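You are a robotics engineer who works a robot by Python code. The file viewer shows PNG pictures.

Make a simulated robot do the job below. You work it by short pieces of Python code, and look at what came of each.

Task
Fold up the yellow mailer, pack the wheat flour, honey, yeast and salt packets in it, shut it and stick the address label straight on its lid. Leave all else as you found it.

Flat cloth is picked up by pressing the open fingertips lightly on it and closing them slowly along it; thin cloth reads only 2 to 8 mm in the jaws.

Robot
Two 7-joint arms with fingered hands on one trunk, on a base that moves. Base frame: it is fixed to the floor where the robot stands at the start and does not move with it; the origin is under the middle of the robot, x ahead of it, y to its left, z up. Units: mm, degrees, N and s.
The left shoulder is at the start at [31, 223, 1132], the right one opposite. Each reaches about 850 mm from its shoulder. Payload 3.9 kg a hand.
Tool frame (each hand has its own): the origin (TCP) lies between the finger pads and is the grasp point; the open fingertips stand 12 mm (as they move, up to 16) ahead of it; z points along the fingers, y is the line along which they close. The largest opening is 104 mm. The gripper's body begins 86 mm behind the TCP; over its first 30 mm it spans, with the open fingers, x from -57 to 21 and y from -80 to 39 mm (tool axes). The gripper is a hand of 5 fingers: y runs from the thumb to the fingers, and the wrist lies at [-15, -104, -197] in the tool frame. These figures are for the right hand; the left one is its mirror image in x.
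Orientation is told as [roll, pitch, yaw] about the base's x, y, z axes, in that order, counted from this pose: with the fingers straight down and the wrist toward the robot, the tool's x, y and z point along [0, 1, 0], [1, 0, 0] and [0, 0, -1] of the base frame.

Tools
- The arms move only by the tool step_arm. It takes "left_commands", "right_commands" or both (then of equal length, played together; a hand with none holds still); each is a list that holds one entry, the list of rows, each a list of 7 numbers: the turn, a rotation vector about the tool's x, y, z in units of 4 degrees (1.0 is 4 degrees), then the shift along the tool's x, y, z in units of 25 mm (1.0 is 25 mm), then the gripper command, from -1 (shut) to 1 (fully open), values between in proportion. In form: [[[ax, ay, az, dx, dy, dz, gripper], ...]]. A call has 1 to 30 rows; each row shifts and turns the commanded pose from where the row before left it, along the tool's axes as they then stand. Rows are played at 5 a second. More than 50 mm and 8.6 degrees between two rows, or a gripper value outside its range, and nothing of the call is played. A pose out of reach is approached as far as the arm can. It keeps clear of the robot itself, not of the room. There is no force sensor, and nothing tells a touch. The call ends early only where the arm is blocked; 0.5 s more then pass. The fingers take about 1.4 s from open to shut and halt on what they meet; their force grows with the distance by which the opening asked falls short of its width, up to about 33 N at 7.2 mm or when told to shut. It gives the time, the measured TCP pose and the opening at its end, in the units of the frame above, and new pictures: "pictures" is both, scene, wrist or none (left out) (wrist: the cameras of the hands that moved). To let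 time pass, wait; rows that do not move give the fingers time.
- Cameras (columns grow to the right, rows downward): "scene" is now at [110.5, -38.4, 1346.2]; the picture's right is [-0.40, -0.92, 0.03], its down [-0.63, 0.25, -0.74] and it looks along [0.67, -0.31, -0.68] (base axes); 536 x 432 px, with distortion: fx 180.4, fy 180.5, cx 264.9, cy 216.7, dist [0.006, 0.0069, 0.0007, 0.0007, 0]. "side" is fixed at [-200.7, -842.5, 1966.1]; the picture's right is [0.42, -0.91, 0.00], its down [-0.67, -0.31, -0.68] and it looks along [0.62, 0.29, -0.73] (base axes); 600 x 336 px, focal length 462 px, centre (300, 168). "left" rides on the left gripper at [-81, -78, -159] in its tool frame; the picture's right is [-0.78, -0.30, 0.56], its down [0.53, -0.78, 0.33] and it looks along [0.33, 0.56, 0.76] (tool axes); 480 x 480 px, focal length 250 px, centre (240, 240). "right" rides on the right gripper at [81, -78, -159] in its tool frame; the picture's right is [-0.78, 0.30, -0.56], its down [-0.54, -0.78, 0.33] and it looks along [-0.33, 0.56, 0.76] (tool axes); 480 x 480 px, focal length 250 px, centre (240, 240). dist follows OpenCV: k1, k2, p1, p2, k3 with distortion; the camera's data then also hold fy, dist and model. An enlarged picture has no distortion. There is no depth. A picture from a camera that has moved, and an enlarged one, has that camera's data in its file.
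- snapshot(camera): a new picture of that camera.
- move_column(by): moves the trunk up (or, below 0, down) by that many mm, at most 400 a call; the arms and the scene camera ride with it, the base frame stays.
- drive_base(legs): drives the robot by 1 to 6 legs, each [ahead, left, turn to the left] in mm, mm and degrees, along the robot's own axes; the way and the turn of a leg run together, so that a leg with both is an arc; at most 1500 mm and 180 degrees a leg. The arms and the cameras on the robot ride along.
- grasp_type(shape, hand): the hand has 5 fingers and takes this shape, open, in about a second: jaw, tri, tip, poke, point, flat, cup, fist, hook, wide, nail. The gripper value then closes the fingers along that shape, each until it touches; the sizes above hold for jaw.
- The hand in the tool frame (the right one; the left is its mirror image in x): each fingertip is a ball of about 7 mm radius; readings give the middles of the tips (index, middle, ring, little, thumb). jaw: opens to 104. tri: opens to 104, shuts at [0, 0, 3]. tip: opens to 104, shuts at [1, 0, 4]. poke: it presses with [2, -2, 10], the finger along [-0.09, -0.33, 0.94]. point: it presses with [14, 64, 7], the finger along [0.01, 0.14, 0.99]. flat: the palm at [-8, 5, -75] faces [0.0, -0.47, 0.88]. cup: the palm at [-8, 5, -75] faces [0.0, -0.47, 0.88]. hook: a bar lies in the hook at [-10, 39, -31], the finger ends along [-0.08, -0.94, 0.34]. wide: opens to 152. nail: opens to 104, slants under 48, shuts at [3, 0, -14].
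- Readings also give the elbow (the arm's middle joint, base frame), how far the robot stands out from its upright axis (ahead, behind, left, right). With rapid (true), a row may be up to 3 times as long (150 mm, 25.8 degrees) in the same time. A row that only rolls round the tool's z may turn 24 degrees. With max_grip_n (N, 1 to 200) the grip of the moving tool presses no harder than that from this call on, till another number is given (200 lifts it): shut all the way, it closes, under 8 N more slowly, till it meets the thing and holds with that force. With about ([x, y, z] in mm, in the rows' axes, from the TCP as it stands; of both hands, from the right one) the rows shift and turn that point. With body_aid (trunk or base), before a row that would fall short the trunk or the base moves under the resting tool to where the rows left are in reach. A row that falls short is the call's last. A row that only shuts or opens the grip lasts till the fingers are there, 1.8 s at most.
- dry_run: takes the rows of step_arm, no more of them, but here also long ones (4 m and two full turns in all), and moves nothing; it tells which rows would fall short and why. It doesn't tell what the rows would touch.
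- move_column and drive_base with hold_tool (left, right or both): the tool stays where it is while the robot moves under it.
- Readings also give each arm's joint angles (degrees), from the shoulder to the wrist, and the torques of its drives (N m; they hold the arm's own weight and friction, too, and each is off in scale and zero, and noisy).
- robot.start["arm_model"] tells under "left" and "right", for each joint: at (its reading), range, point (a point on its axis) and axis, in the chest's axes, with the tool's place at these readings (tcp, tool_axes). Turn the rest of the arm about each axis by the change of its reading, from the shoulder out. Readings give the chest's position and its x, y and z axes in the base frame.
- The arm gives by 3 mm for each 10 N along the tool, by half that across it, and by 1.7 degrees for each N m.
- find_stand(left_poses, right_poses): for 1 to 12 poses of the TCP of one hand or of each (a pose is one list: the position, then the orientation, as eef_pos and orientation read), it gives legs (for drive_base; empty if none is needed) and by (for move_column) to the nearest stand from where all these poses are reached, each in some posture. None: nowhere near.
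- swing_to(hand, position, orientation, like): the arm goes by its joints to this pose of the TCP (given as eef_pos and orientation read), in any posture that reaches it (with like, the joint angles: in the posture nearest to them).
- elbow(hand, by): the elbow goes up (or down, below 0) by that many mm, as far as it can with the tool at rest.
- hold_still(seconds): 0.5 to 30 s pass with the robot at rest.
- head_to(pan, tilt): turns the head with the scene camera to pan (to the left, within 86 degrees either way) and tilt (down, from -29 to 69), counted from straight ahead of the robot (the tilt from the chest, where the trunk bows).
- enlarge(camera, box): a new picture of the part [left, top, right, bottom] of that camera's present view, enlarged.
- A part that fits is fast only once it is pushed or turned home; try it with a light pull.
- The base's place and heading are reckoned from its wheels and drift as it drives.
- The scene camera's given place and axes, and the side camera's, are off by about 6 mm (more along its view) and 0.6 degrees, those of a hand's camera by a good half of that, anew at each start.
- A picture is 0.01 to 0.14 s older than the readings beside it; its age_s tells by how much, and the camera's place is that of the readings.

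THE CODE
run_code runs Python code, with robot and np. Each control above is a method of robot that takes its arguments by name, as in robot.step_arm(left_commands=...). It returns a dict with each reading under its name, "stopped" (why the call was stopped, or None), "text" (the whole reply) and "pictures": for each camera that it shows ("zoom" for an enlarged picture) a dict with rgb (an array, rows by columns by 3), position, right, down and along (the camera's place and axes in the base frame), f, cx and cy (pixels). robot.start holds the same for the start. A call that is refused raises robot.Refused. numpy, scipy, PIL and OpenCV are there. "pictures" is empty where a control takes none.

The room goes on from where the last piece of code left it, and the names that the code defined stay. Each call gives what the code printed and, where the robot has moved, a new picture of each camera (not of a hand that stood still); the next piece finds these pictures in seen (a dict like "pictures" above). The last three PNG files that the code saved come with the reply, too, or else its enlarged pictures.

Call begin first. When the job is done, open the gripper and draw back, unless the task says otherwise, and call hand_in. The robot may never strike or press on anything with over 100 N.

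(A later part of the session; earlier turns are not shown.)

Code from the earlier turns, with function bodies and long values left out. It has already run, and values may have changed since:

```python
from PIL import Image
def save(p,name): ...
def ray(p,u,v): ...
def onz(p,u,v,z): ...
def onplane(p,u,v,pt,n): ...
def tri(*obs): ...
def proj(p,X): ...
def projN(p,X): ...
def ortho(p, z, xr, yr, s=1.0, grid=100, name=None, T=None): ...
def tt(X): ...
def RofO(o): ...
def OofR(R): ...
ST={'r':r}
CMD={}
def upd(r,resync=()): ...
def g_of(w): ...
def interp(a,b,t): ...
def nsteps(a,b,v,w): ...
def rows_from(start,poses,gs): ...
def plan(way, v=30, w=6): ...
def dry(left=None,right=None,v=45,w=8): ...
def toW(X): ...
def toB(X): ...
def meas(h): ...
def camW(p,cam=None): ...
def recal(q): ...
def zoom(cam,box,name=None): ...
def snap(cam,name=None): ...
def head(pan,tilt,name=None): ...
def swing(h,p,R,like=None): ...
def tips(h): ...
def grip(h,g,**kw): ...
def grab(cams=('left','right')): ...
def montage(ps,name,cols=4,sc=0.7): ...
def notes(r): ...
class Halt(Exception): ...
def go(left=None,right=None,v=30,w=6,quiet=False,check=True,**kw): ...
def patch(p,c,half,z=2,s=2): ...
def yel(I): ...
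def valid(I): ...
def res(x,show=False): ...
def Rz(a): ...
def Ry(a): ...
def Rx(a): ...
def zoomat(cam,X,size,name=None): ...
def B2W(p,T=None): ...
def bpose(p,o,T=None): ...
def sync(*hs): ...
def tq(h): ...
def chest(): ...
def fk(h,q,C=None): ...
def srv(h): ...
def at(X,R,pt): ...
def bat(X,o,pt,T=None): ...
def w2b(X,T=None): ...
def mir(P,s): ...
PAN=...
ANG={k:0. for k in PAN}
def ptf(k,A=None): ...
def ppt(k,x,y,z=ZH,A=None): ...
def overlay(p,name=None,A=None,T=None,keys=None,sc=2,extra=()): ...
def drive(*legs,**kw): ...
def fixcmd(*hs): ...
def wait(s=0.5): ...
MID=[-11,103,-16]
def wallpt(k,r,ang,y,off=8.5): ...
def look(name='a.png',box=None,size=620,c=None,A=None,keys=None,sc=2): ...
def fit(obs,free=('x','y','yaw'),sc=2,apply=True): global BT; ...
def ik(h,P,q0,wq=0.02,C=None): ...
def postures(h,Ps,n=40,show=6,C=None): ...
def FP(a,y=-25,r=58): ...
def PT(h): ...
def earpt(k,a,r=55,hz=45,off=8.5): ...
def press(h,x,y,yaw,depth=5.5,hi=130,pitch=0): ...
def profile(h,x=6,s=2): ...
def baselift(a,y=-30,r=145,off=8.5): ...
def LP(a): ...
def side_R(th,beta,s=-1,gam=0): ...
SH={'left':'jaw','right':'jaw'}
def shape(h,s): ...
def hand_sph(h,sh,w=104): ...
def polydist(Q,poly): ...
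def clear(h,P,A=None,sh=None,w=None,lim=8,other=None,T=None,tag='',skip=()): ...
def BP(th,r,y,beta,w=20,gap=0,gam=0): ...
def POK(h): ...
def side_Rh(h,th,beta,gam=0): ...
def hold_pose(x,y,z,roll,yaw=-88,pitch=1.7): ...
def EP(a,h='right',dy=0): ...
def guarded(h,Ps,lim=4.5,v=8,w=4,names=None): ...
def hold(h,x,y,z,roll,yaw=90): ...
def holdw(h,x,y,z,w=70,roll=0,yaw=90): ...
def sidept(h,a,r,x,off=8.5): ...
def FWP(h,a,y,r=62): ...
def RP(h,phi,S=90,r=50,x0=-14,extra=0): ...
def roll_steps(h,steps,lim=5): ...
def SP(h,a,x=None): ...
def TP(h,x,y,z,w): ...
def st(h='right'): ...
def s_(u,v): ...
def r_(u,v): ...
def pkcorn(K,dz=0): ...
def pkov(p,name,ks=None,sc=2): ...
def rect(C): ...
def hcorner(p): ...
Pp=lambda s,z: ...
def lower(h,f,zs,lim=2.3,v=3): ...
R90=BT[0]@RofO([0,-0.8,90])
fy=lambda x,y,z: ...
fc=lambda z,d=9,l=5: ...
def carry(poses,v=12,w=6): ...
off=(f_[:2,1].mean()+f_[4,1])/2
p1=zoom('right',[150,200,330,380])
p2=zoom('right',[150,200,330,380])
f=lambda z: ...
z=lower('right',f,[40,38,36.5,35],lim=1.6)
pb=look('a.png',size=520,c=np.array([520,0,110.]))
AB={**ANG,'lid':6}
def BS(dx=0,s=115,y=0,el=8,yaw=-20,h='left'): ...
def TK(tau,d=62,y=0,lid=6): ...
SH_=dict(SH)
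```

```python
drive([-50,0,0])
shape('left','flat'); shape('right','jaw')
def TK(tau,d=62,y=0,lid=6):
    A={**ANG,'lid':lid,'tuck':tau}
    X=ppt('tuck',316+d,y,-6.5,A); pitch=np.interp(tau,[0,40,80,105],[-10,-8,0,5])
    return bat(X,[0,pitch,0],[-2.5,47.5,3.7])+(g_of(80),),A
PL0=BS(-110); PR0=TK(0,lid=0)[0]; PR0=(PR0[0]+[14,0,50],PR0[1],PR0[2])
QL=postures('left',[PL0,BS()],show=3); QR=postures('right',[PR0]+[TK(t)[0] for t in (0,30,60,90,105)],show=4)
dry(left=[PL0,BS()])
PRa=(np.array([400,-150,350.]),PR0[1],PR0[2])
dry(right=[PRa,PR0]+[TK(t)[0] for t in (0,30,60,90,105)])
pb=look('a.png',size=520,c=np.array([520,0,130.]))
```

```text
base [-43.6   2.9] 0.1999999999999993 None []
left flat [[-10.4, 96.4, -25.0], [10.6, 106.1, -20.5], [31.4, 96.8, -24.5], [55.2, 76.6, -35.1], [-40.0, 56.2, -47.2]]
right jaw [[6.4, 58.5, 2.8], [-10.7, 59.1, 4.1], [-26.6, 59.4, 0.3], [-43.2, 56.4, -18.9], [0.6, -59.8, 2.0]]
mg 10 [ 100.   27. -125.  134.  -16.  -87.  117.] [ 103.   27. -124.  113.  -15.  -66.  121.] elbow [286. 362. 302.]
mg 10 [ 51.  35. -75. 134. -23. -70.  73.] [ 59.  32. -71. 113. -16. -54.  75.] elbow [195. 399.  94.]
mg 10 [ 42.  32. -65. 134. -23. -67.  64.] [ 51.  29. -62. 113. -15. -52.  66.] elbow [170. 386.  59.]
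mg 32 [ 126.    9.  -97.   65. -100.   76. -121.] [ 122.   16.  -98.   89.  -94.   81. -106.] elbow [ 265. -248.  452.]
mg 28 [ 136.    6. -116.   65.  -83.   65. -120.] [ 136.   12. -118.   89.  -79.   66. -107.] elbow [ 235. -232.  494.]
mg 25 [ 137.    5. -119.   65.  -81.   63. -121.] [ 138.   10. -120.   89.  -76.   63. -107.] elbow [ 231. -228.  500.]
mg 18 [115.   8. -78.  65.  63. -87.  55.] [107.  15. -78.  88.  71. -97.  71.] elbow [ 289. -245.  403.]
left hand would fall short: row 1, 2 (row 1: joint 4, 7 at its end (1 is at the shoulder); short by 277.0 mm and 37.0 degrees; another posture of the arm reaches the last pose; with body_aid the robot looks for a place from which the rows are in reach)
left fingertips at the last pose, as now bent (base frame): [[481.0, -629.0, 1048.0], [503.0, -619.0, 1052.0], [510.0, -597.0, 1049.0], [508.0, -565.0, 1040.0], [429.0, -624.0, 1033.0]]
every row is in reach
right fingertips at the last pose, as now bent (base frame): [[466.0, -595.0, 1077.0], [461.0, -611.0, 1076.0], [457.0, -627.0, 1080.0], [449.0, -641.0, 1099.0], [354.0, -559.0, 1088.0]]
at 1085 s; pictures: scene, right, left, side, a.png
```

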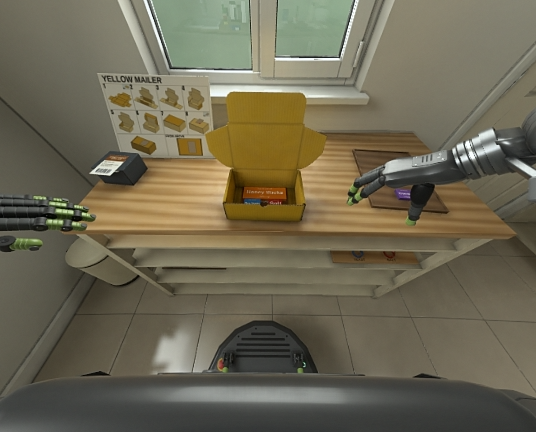

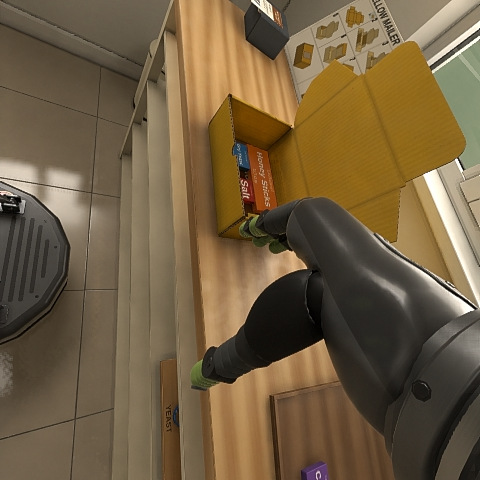

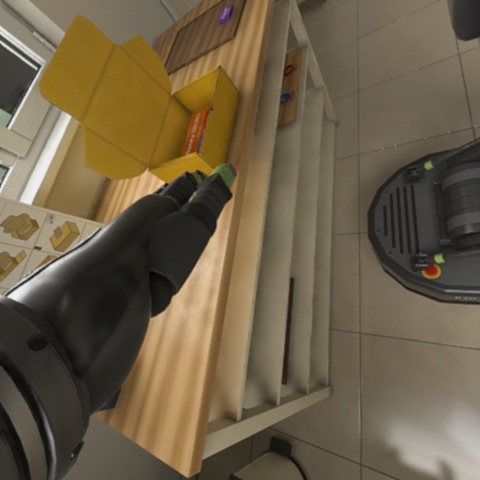

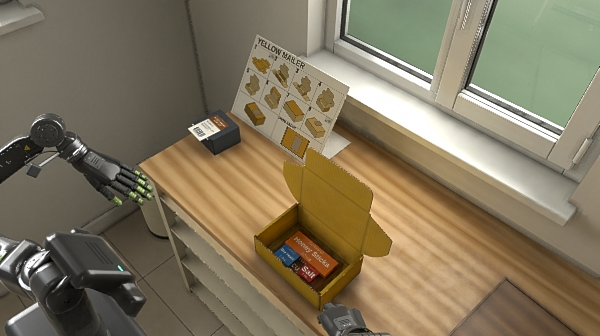

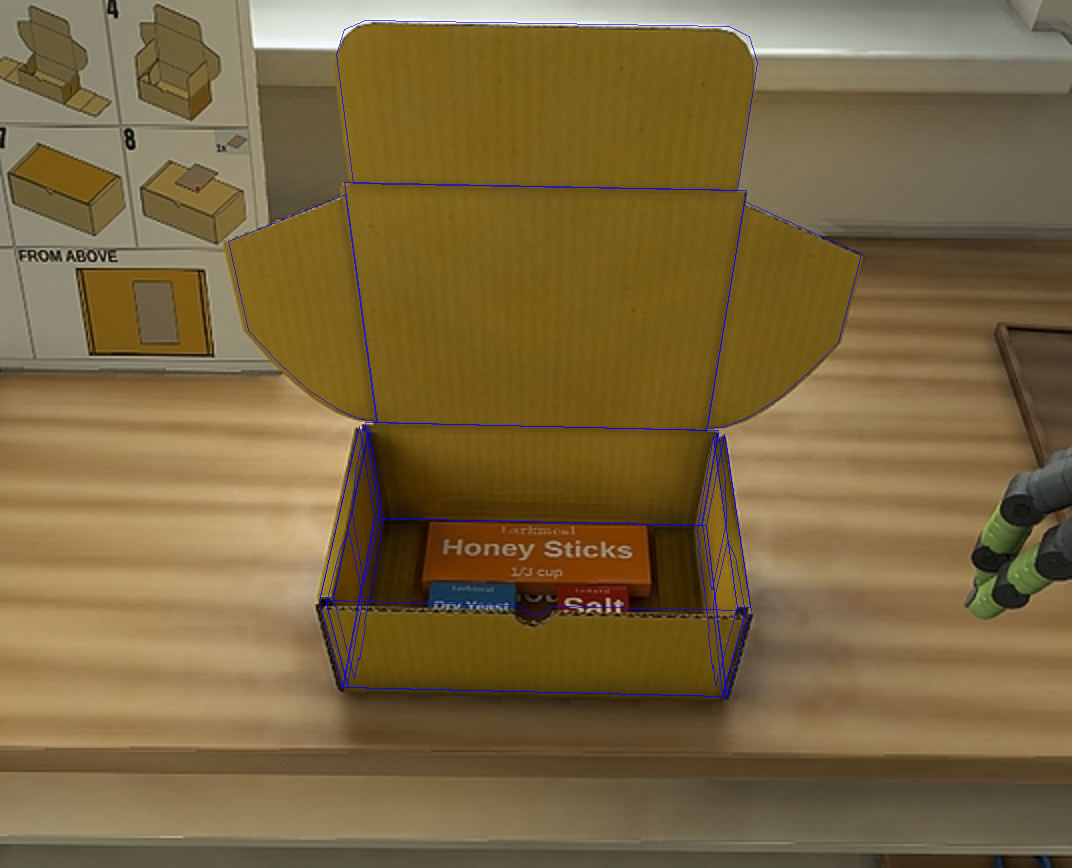

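```python
fit([(pb,'lid',(316,112),(341,184)),(pb,'lid',(316,-112),(747,192)),(pb,'lid',(161.5,112),(374,423)),(pb,'lid',(161.5,-112),(710,432)),(pb,'base',(-79,123.5,0),(338,691)),(pb,'base',(-79,-123.5,0),(729,699)),(pb,'DL',(282,185),(226,243)),(pb,'DR',(282,-185),(863,256)),(pb,'SL',(-79,206),(318,605)),(pb,'SR',(-79,-206),(752,615))],free=('x','y','yaw','B'))
AB={**ANG,'lid':6}
PLi=BS(-110,y=130); PLi=(PLi[0]+[0,0,25],PLi[1],1.0)
Q=postures('left',[PLi,BS(-60),BS()],show=4)
qq=min(Q[:6],key=lambda q:np.abs(q[0]-np.array([60,45,-70,120,-20,-70,70])).sum())[0]
swing('left',PLi[0],PLi[1],like=qq); fixcmd('left')
dry(left=[BS(-60),BS()])
```

```text
{'x': 501.8, 'y': 0.9, 'yaw': -1.4, 'B': 85.9} res [1.2 0.6 1.9 2.3 2.3 2.  0.5 0.7 1.  1. ]
mg 3 [ 118.   54. -144.  141.  -29.  -66.  123.] [ 106.   24. -129.  114.  -14.  -68.  126.] elbow [176. 488. 348.]
mg 3 [ 37.  61. -51. 141. -12. -49.  73.] [ 49.  28. -60. 114. -15. -52.  63.] elbow [ 90. 508. 143.]
mg 3 [ 40.  62. -55. 141. -14. -50.  76.] [ 51.  29. -62. 114. -15. -53.  66.] elbow [ 94. 511. 152.]
mg 3 [  7.  19.  -8. 141.  19. -53.   7.] [ 23.  -1. -23. 114.  -1. -46.   7.] elbow [ 24. 335. -27.]
left swung [412.2 141.9 135.2] [ -0.  -49.1 -21.6] None [46.4, 65.2, -62.6, 141.5, -16.5, -49.9, 81.8]
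every row is in reach
left fingertips at the last pose, as now bent (base frame): [[480.0, -627.0, 1049.0], [502.0, -618.0, 1054.0], [510.0, -596.0, 1050.0], [507.0, -563.0, 1042.0], [429.0, -622.0, 1034.0]]
at 1089 s; pictures: scene, left, side
```

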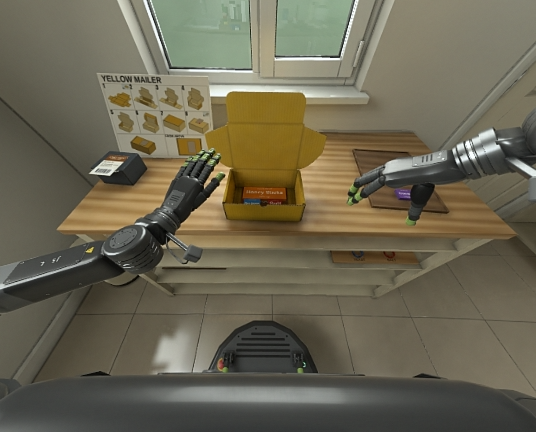

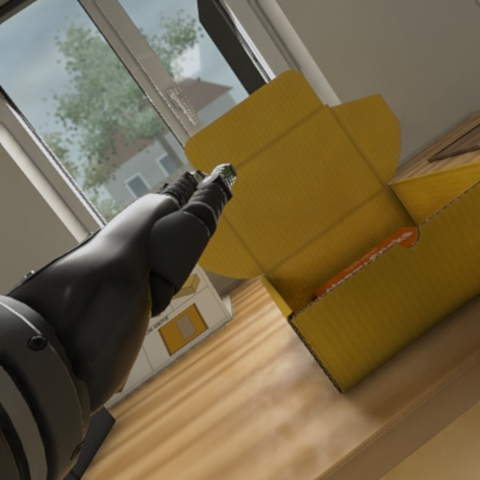

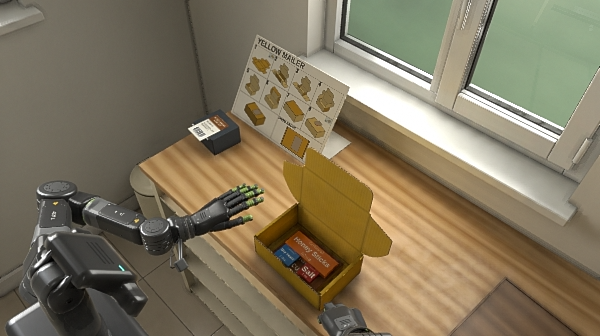

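```python
go(left=[BS(-60,y=-8,s=110),BS(0,y=-8,s=110)],v=20); fixcmd('left')
PR0=TK(0,lid=0)[0]; PR1=(PR0[0]+[10,0,0],PR0[1],PR0[2]); PR0=(PR0[0]+[10,0,50],PR0[1],PR0[2])
go(right=[(np.array([400,-200,340.]),RofO([0,-10,20]),PR0[2]),PR0],v=30); fixcmd('right'); print(ST['r']['right_joint angles'])
go(right=PR1,v=10)
dry(right=[TK(t)[0] for t in (0,30,60,90,105)])
def views(c,size=420,cams=('scene','side'),keys=None,A=None):
    out={}
    for cam,nm in zip(cams,('a.png','b.png','c.png')):
        p=zoomat(cam,c,size if cam!='side' else size*1.3); overlay(p,nm,keys=keys,A=A); out[cam]=p
    return out
V=views(B2W([60,0,200]),cams=('scene','side','left'),keys=['base','B','lid','tuck','DL','DR'])
```

```text
left at [519.1   0.3 105.3] [ -0.  -49.1 -21.5] err [ 0.6 -0.8  0.1] ang 0.2 w 95.9
right at [573.1   4.1 345.3] [ 0.3 -9.5 -1.5] err [0.6 2.2 0.7] ang 0.6 w 78.6
[119.9, 9.2, -86.6, 66.9, 70.6, -82.7, 59.6]
right at [571.7   3.1 295.6] [ 0.3 -9.5 -1.5] err [-0.7  1.2  1. ] ang 0.6 w 78.6
every row is in reach
right fingertips at the last pose, as now bent (base frame): [[454.0, -590.0, 1078.0], [448.0, -606.0, 1078.0], [443.0, -622.0, 1082.0], [440.0, -637.0, 1097.0], [364.0, -562.0, 1087.0]]
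at 1099 s; pictures: scene, right, left, side, a.png, b.png, c.png
```

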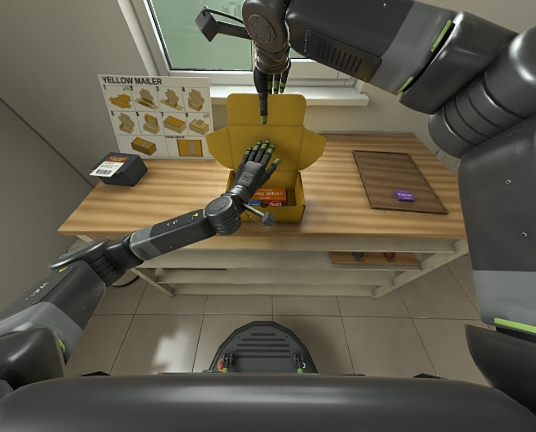

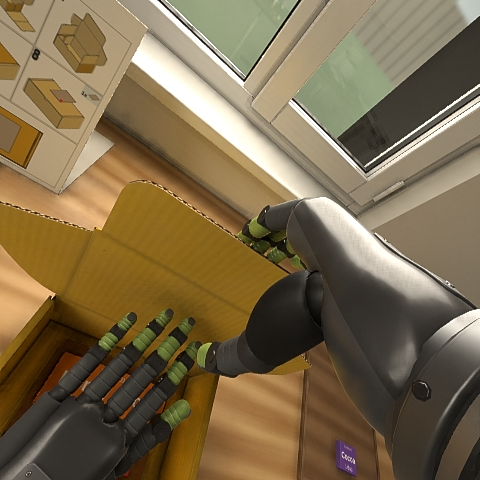

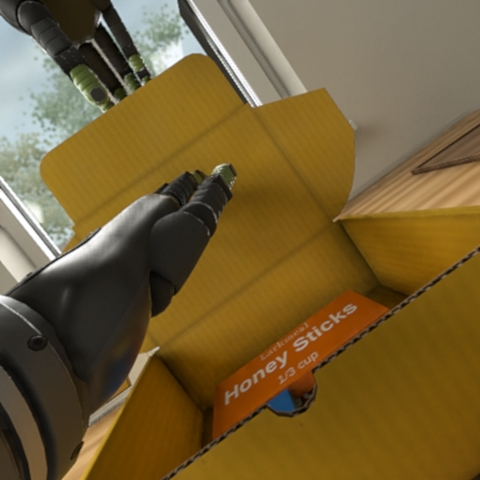

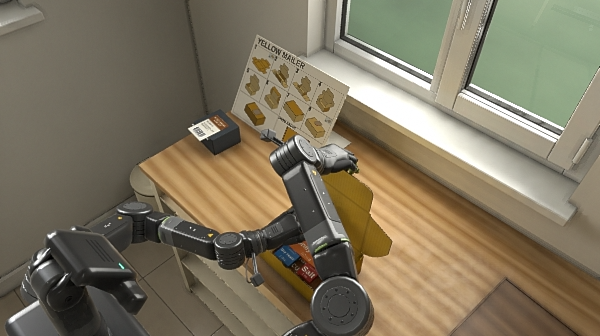

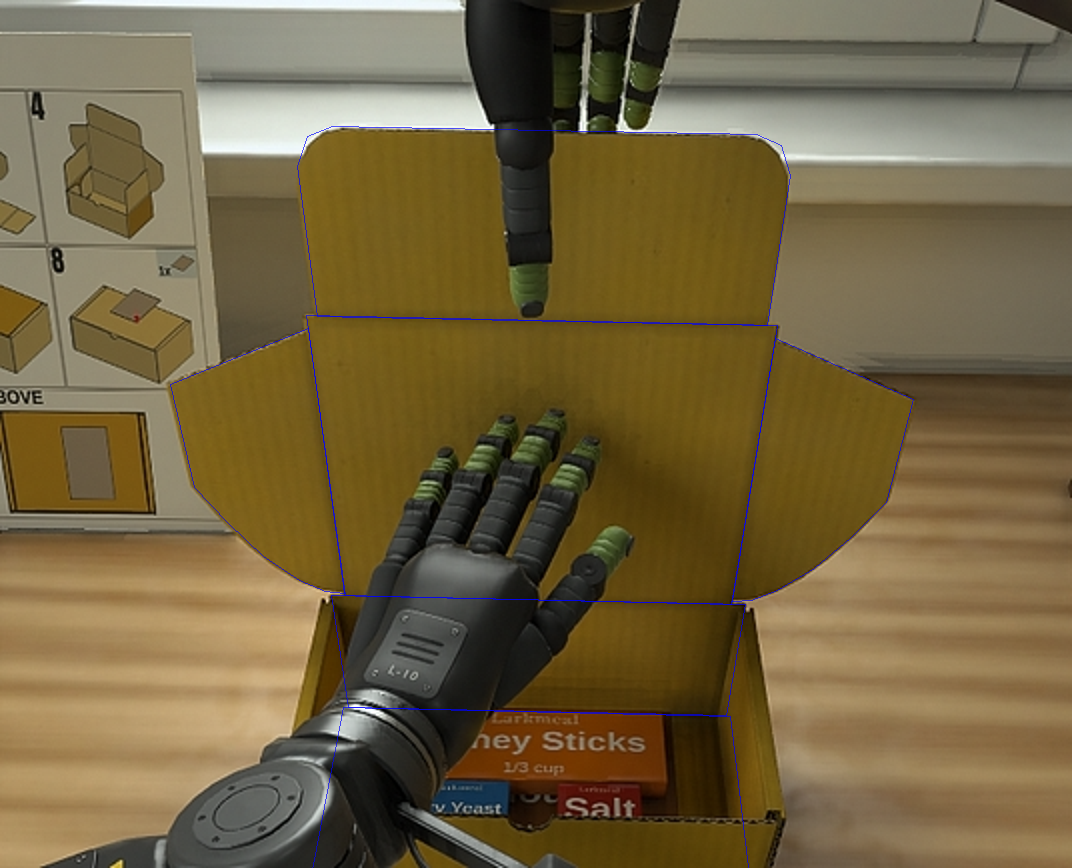

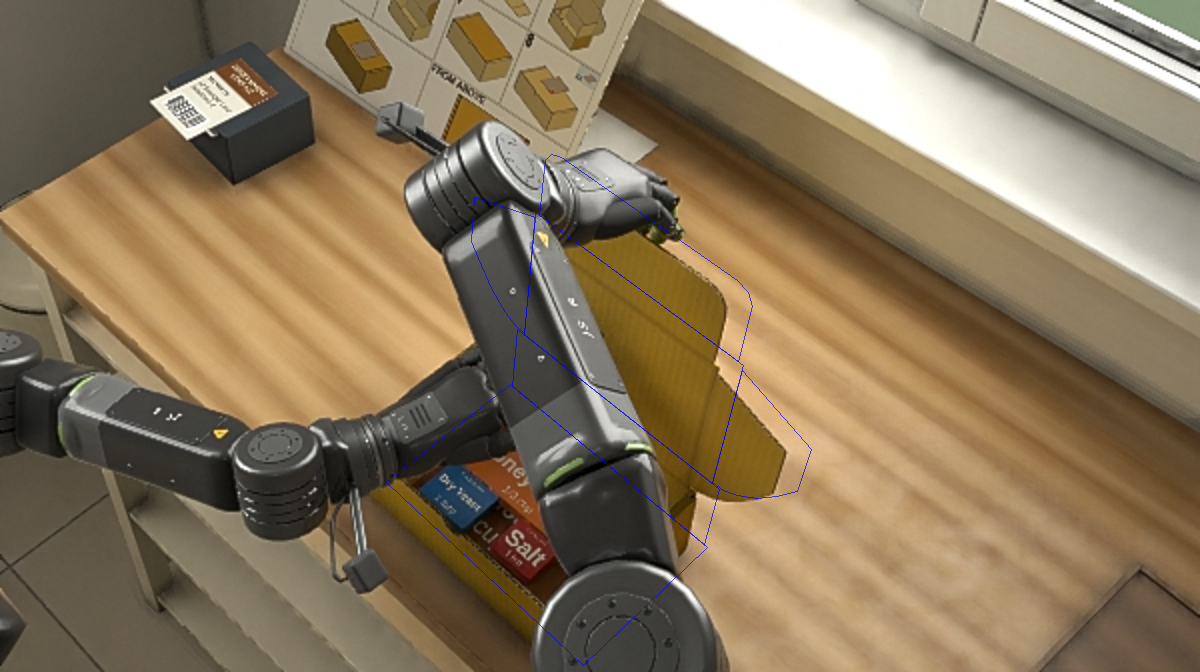

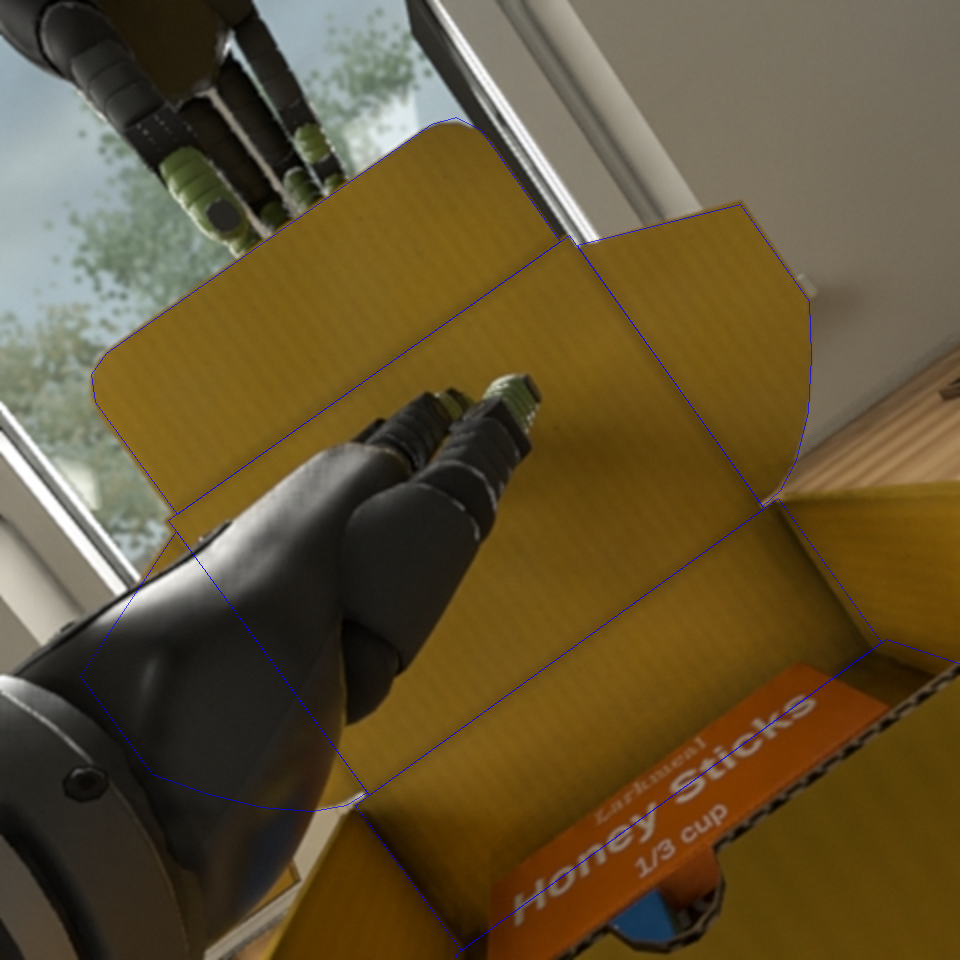

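```python
def steps(h,f,xs,v=5,w=3,lim=6):
    oh='left' if h=='right' else 'right'
    for x in xs:
        P,A=f(x); go(**{h:P},v=v,w=w,quiet=True); e=meas(h)[0]-CMD[h][0]; ANG.update(A)
        print(x,e,tq(h),'| other',meas(oh)[0]-CMD[oh][0],tq(oh)[:4])
        if np.linalg.norm(e)>lim: print('LOAD'); return False
    return True
steps('right',TK,[0,12,24,36,48])
V=views(B2W([40,0,170]),size=460,cams=('scene','left'),keys=['base','B','lid','tuck','DL','DR'])
```

```text
0 [-0.7 -0.1  0.9] [16.3  0.9  6.2 -2.1 -0.7  0.2  0. ] | other [ 1.1  1.  -0. ] [14.5 -1.4  3.6  5.3]
12 [ 0.5  0.4 -0.5] [16.2  0.3  6.2 -1.6 -0.3  0.1  0. ] | other [-1.9 -0.2 -0.4] [14.7 -0.9  4.2  4.4]
24 [ 0.3 -0.9 -0. ] [15.8  0.3  6.6 -1.4 -0.1  0.2  0. ] | other [-2.2 -0.1 -0.8] [14.8 -0.9  4.5  4.9]
36 [1.2 1.2 0.9] [15.   0.2  6.5 -0.4  0.3  0.1  0. ] | other [-2.7  1.6  1.1] [14.7 -1.3  4.3  3.5]
48 [ 1.2 -0.2  0.6] [14.3  0.1  6.3 -0.4  0.3  0.1  0. ] | other [-1.9  0.9  2.8] [14.6 -0.8  3.7  2.8]
at 1105 s; pictures: scene, right, side, a.png, b.png
```

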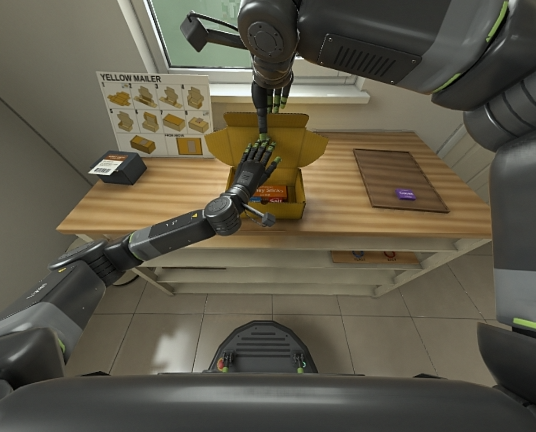

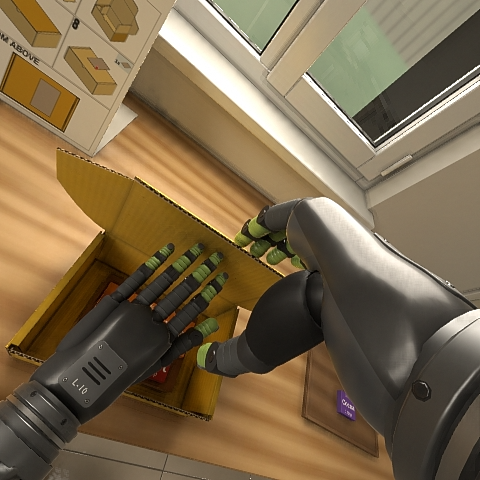

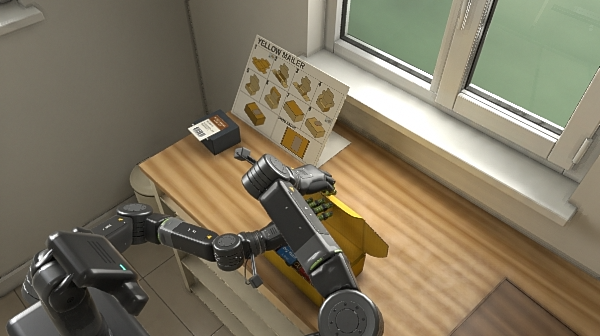

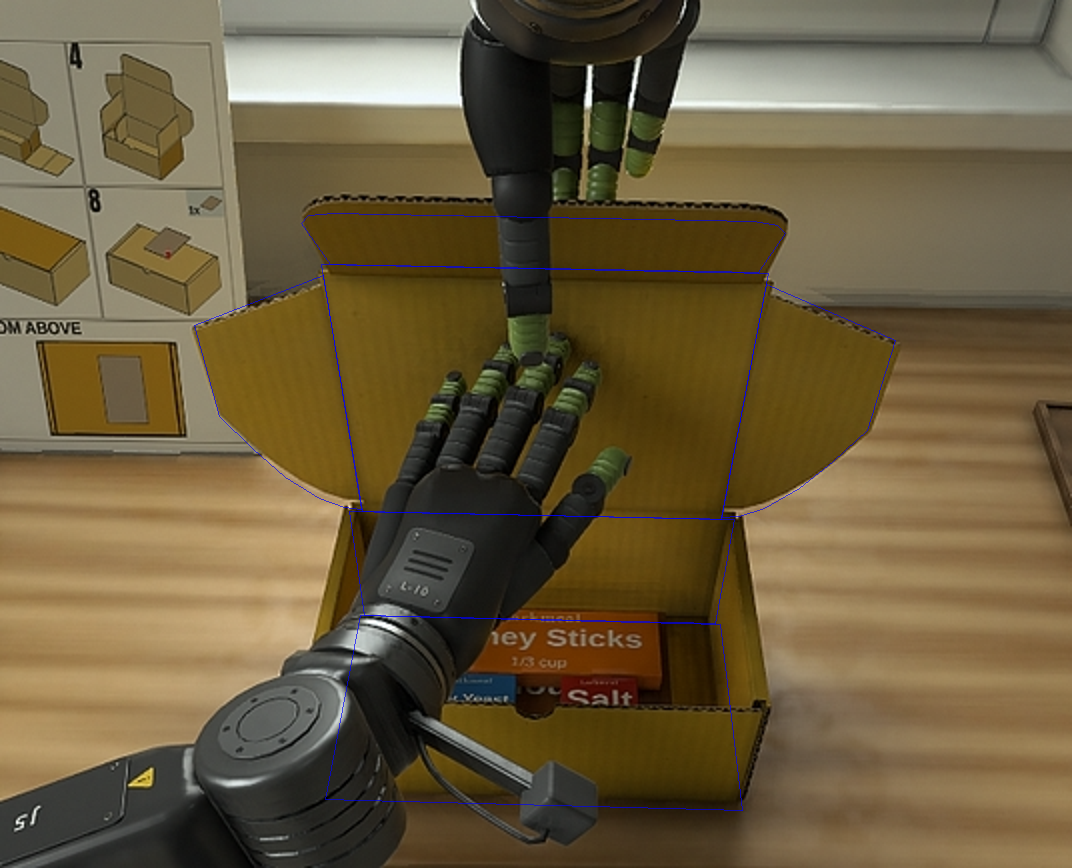

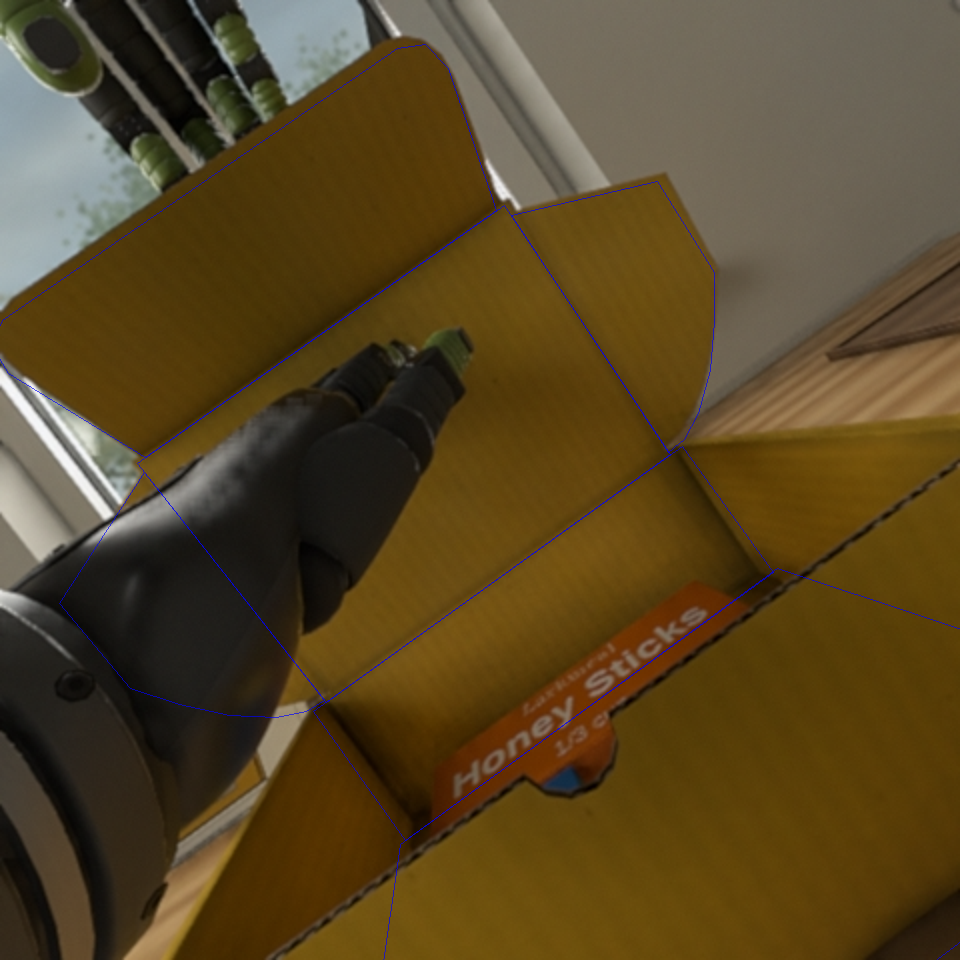

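```python
steps('right',lambda t:TK(t,lid=7),[60,72,84,94,102])
V=views(B2W([40,0,170]),size=460,cams=('scene','left'),keys=['base','B','lid','tuck','DL','DR'])
overlay(snap('right'),'c.png',keys=['lid','tuck','DL'])
```

```text
60 [ 2.3 -0.7  1.5] [13.9  0.8  5.9 -0.5  0.5 -0.2 -0. ] | other [-1.3  1.6  3. ] [14.2 -0.4  3.6  2.6]
72 [0.  0.1 2.8] [13.5  1.   5.6 -1.1  0.3 -0.2 -0. ] | other [-1.6 -0.7  2.7] [14.3 -0.6  3.6  3.2]
84 [1.1 0.7 2.8] [13.4  0.8  5.4 -0.9  0.2  0.1  0. ] | other [-1.1 -0.  -0.8] [15.2 -0.9  4.5  5. ]
94 [-0.9  1.6  3. ] [13.7  0.5  5.3 -1.6 -0.1 -0.  -0. ] | other [ 0.3 -0.5  0.6] [14.5 -0.8  3.7  4.7]
102 [-0.5  2.   3.1] [14.4  0.3  5.5 -1.6 -0.2  0.1 -0. ] | other [0.6 0.1 0.2] [14.5 -1.4  3.7  5. ]
at 1110 s; pictures: scene, right, side, a.png, b.png, c.png
```

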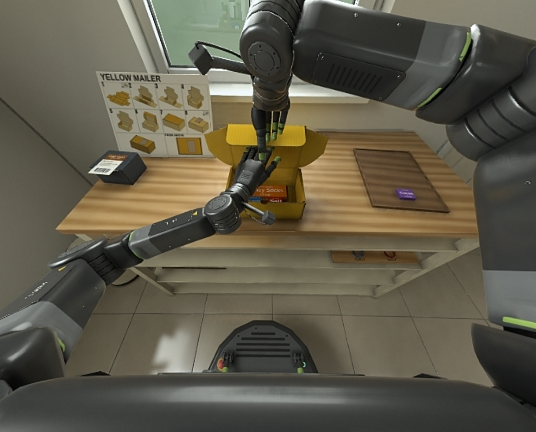

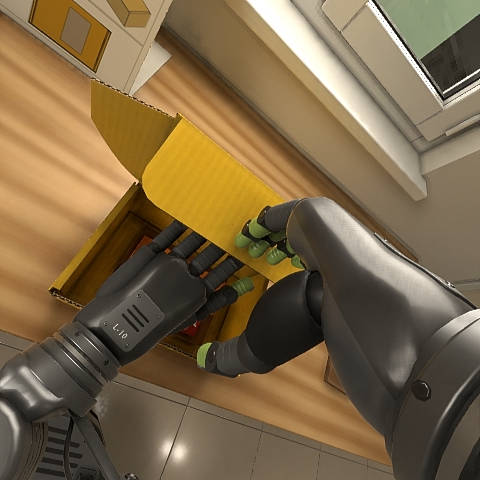

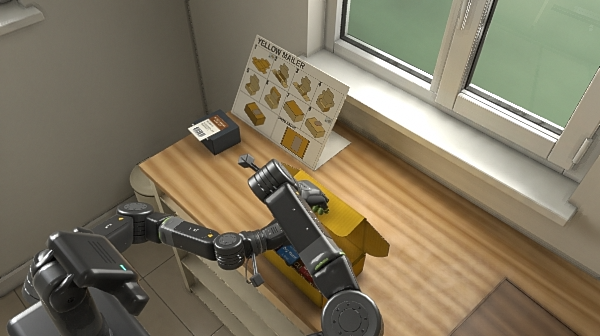

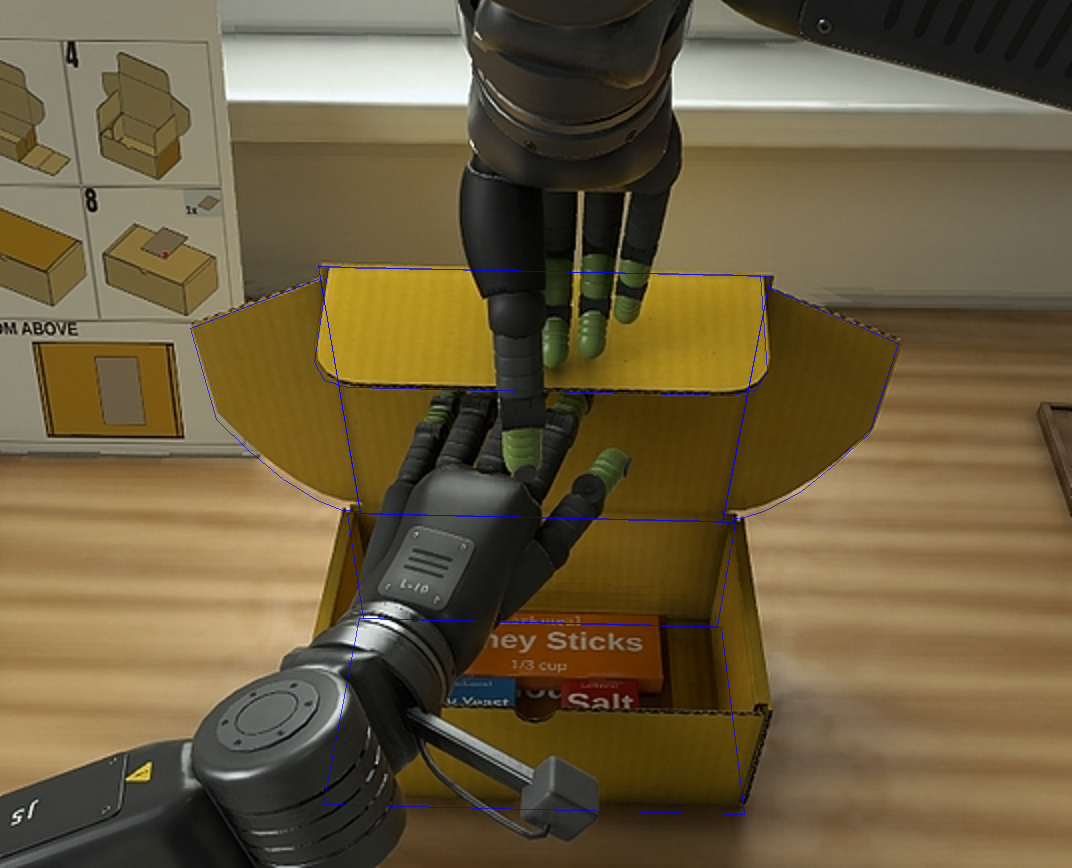

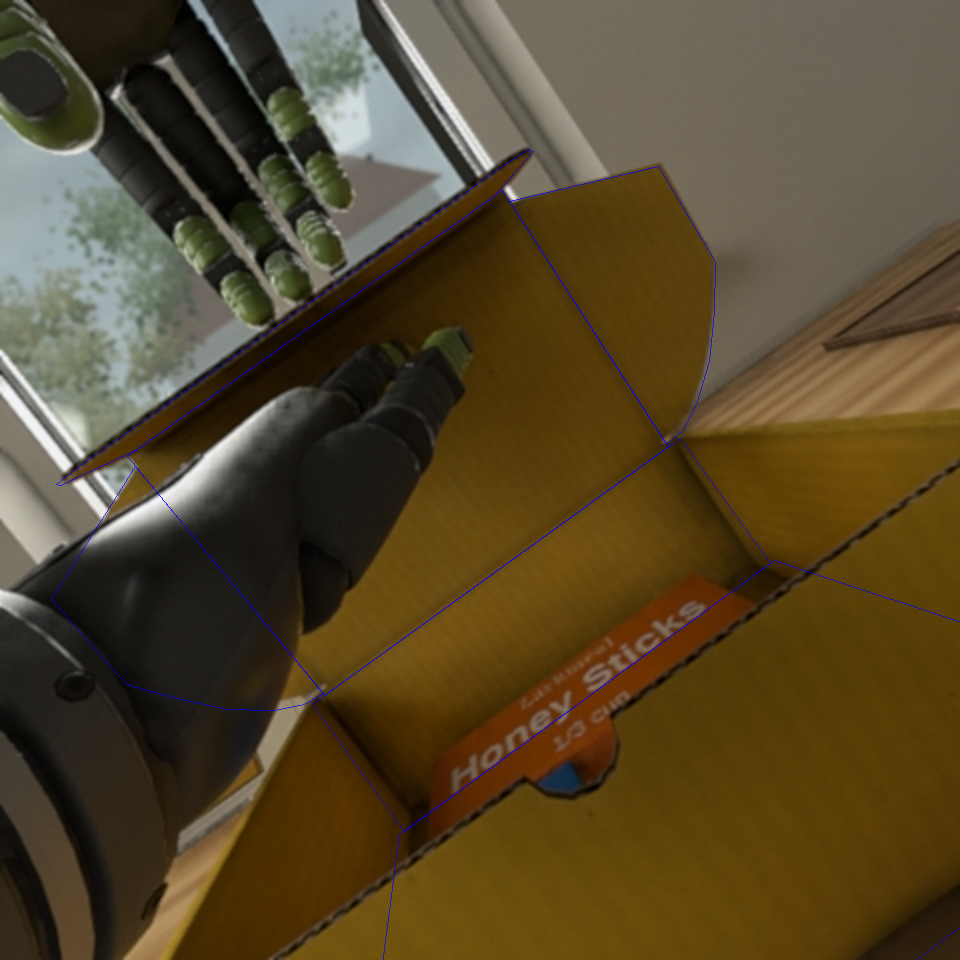

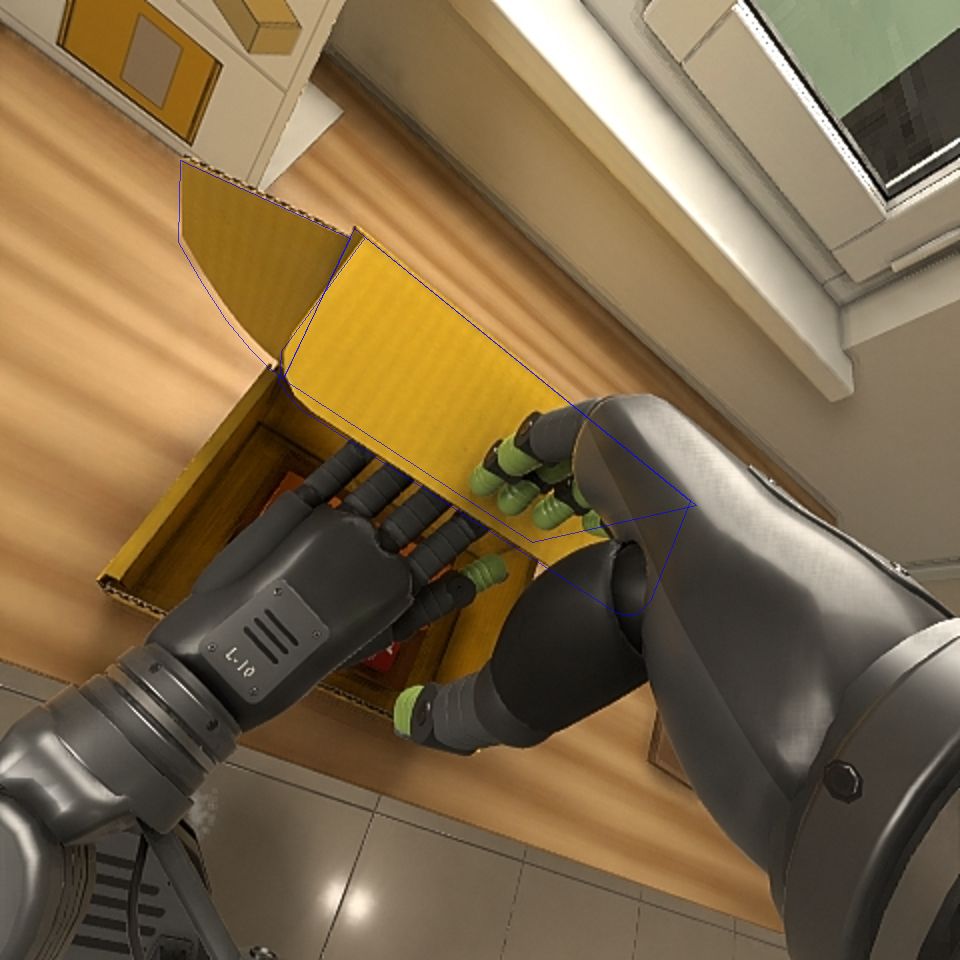

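```python
go(right=[TK(t,lid=6)[0] for t in (90,78,66,55)],v=8,quiet=True)
P=CMD['right']; go(right=[(P[0]+[-10,0,35],P[1]),(np.array([420,-250,300.]),RofO([0,-10,30]))],v=25)
go(left=[BS(-60,y=-8,s=110),BS(-110,y=110,s=115)],v=20)
ANG.update(tuck=77,lid=1)
V=views(B2W([40,0,150]),size=480,cams=('scene','left','right'))
```

```text
right at [ 421.4 -250.6  301.3] [  0. -10.  30.] err [ 1.4 -0.6  1.3] ang 0.0 w 79.3
left at [411.8 123.3 112.1] [ -0.  -49.1 -21.6] err [0.6 1.6 1.9] ang 0.2 w 95.9
at 1119 s; pictures: scene, right, left, side, a.png, b.png, c.png
```

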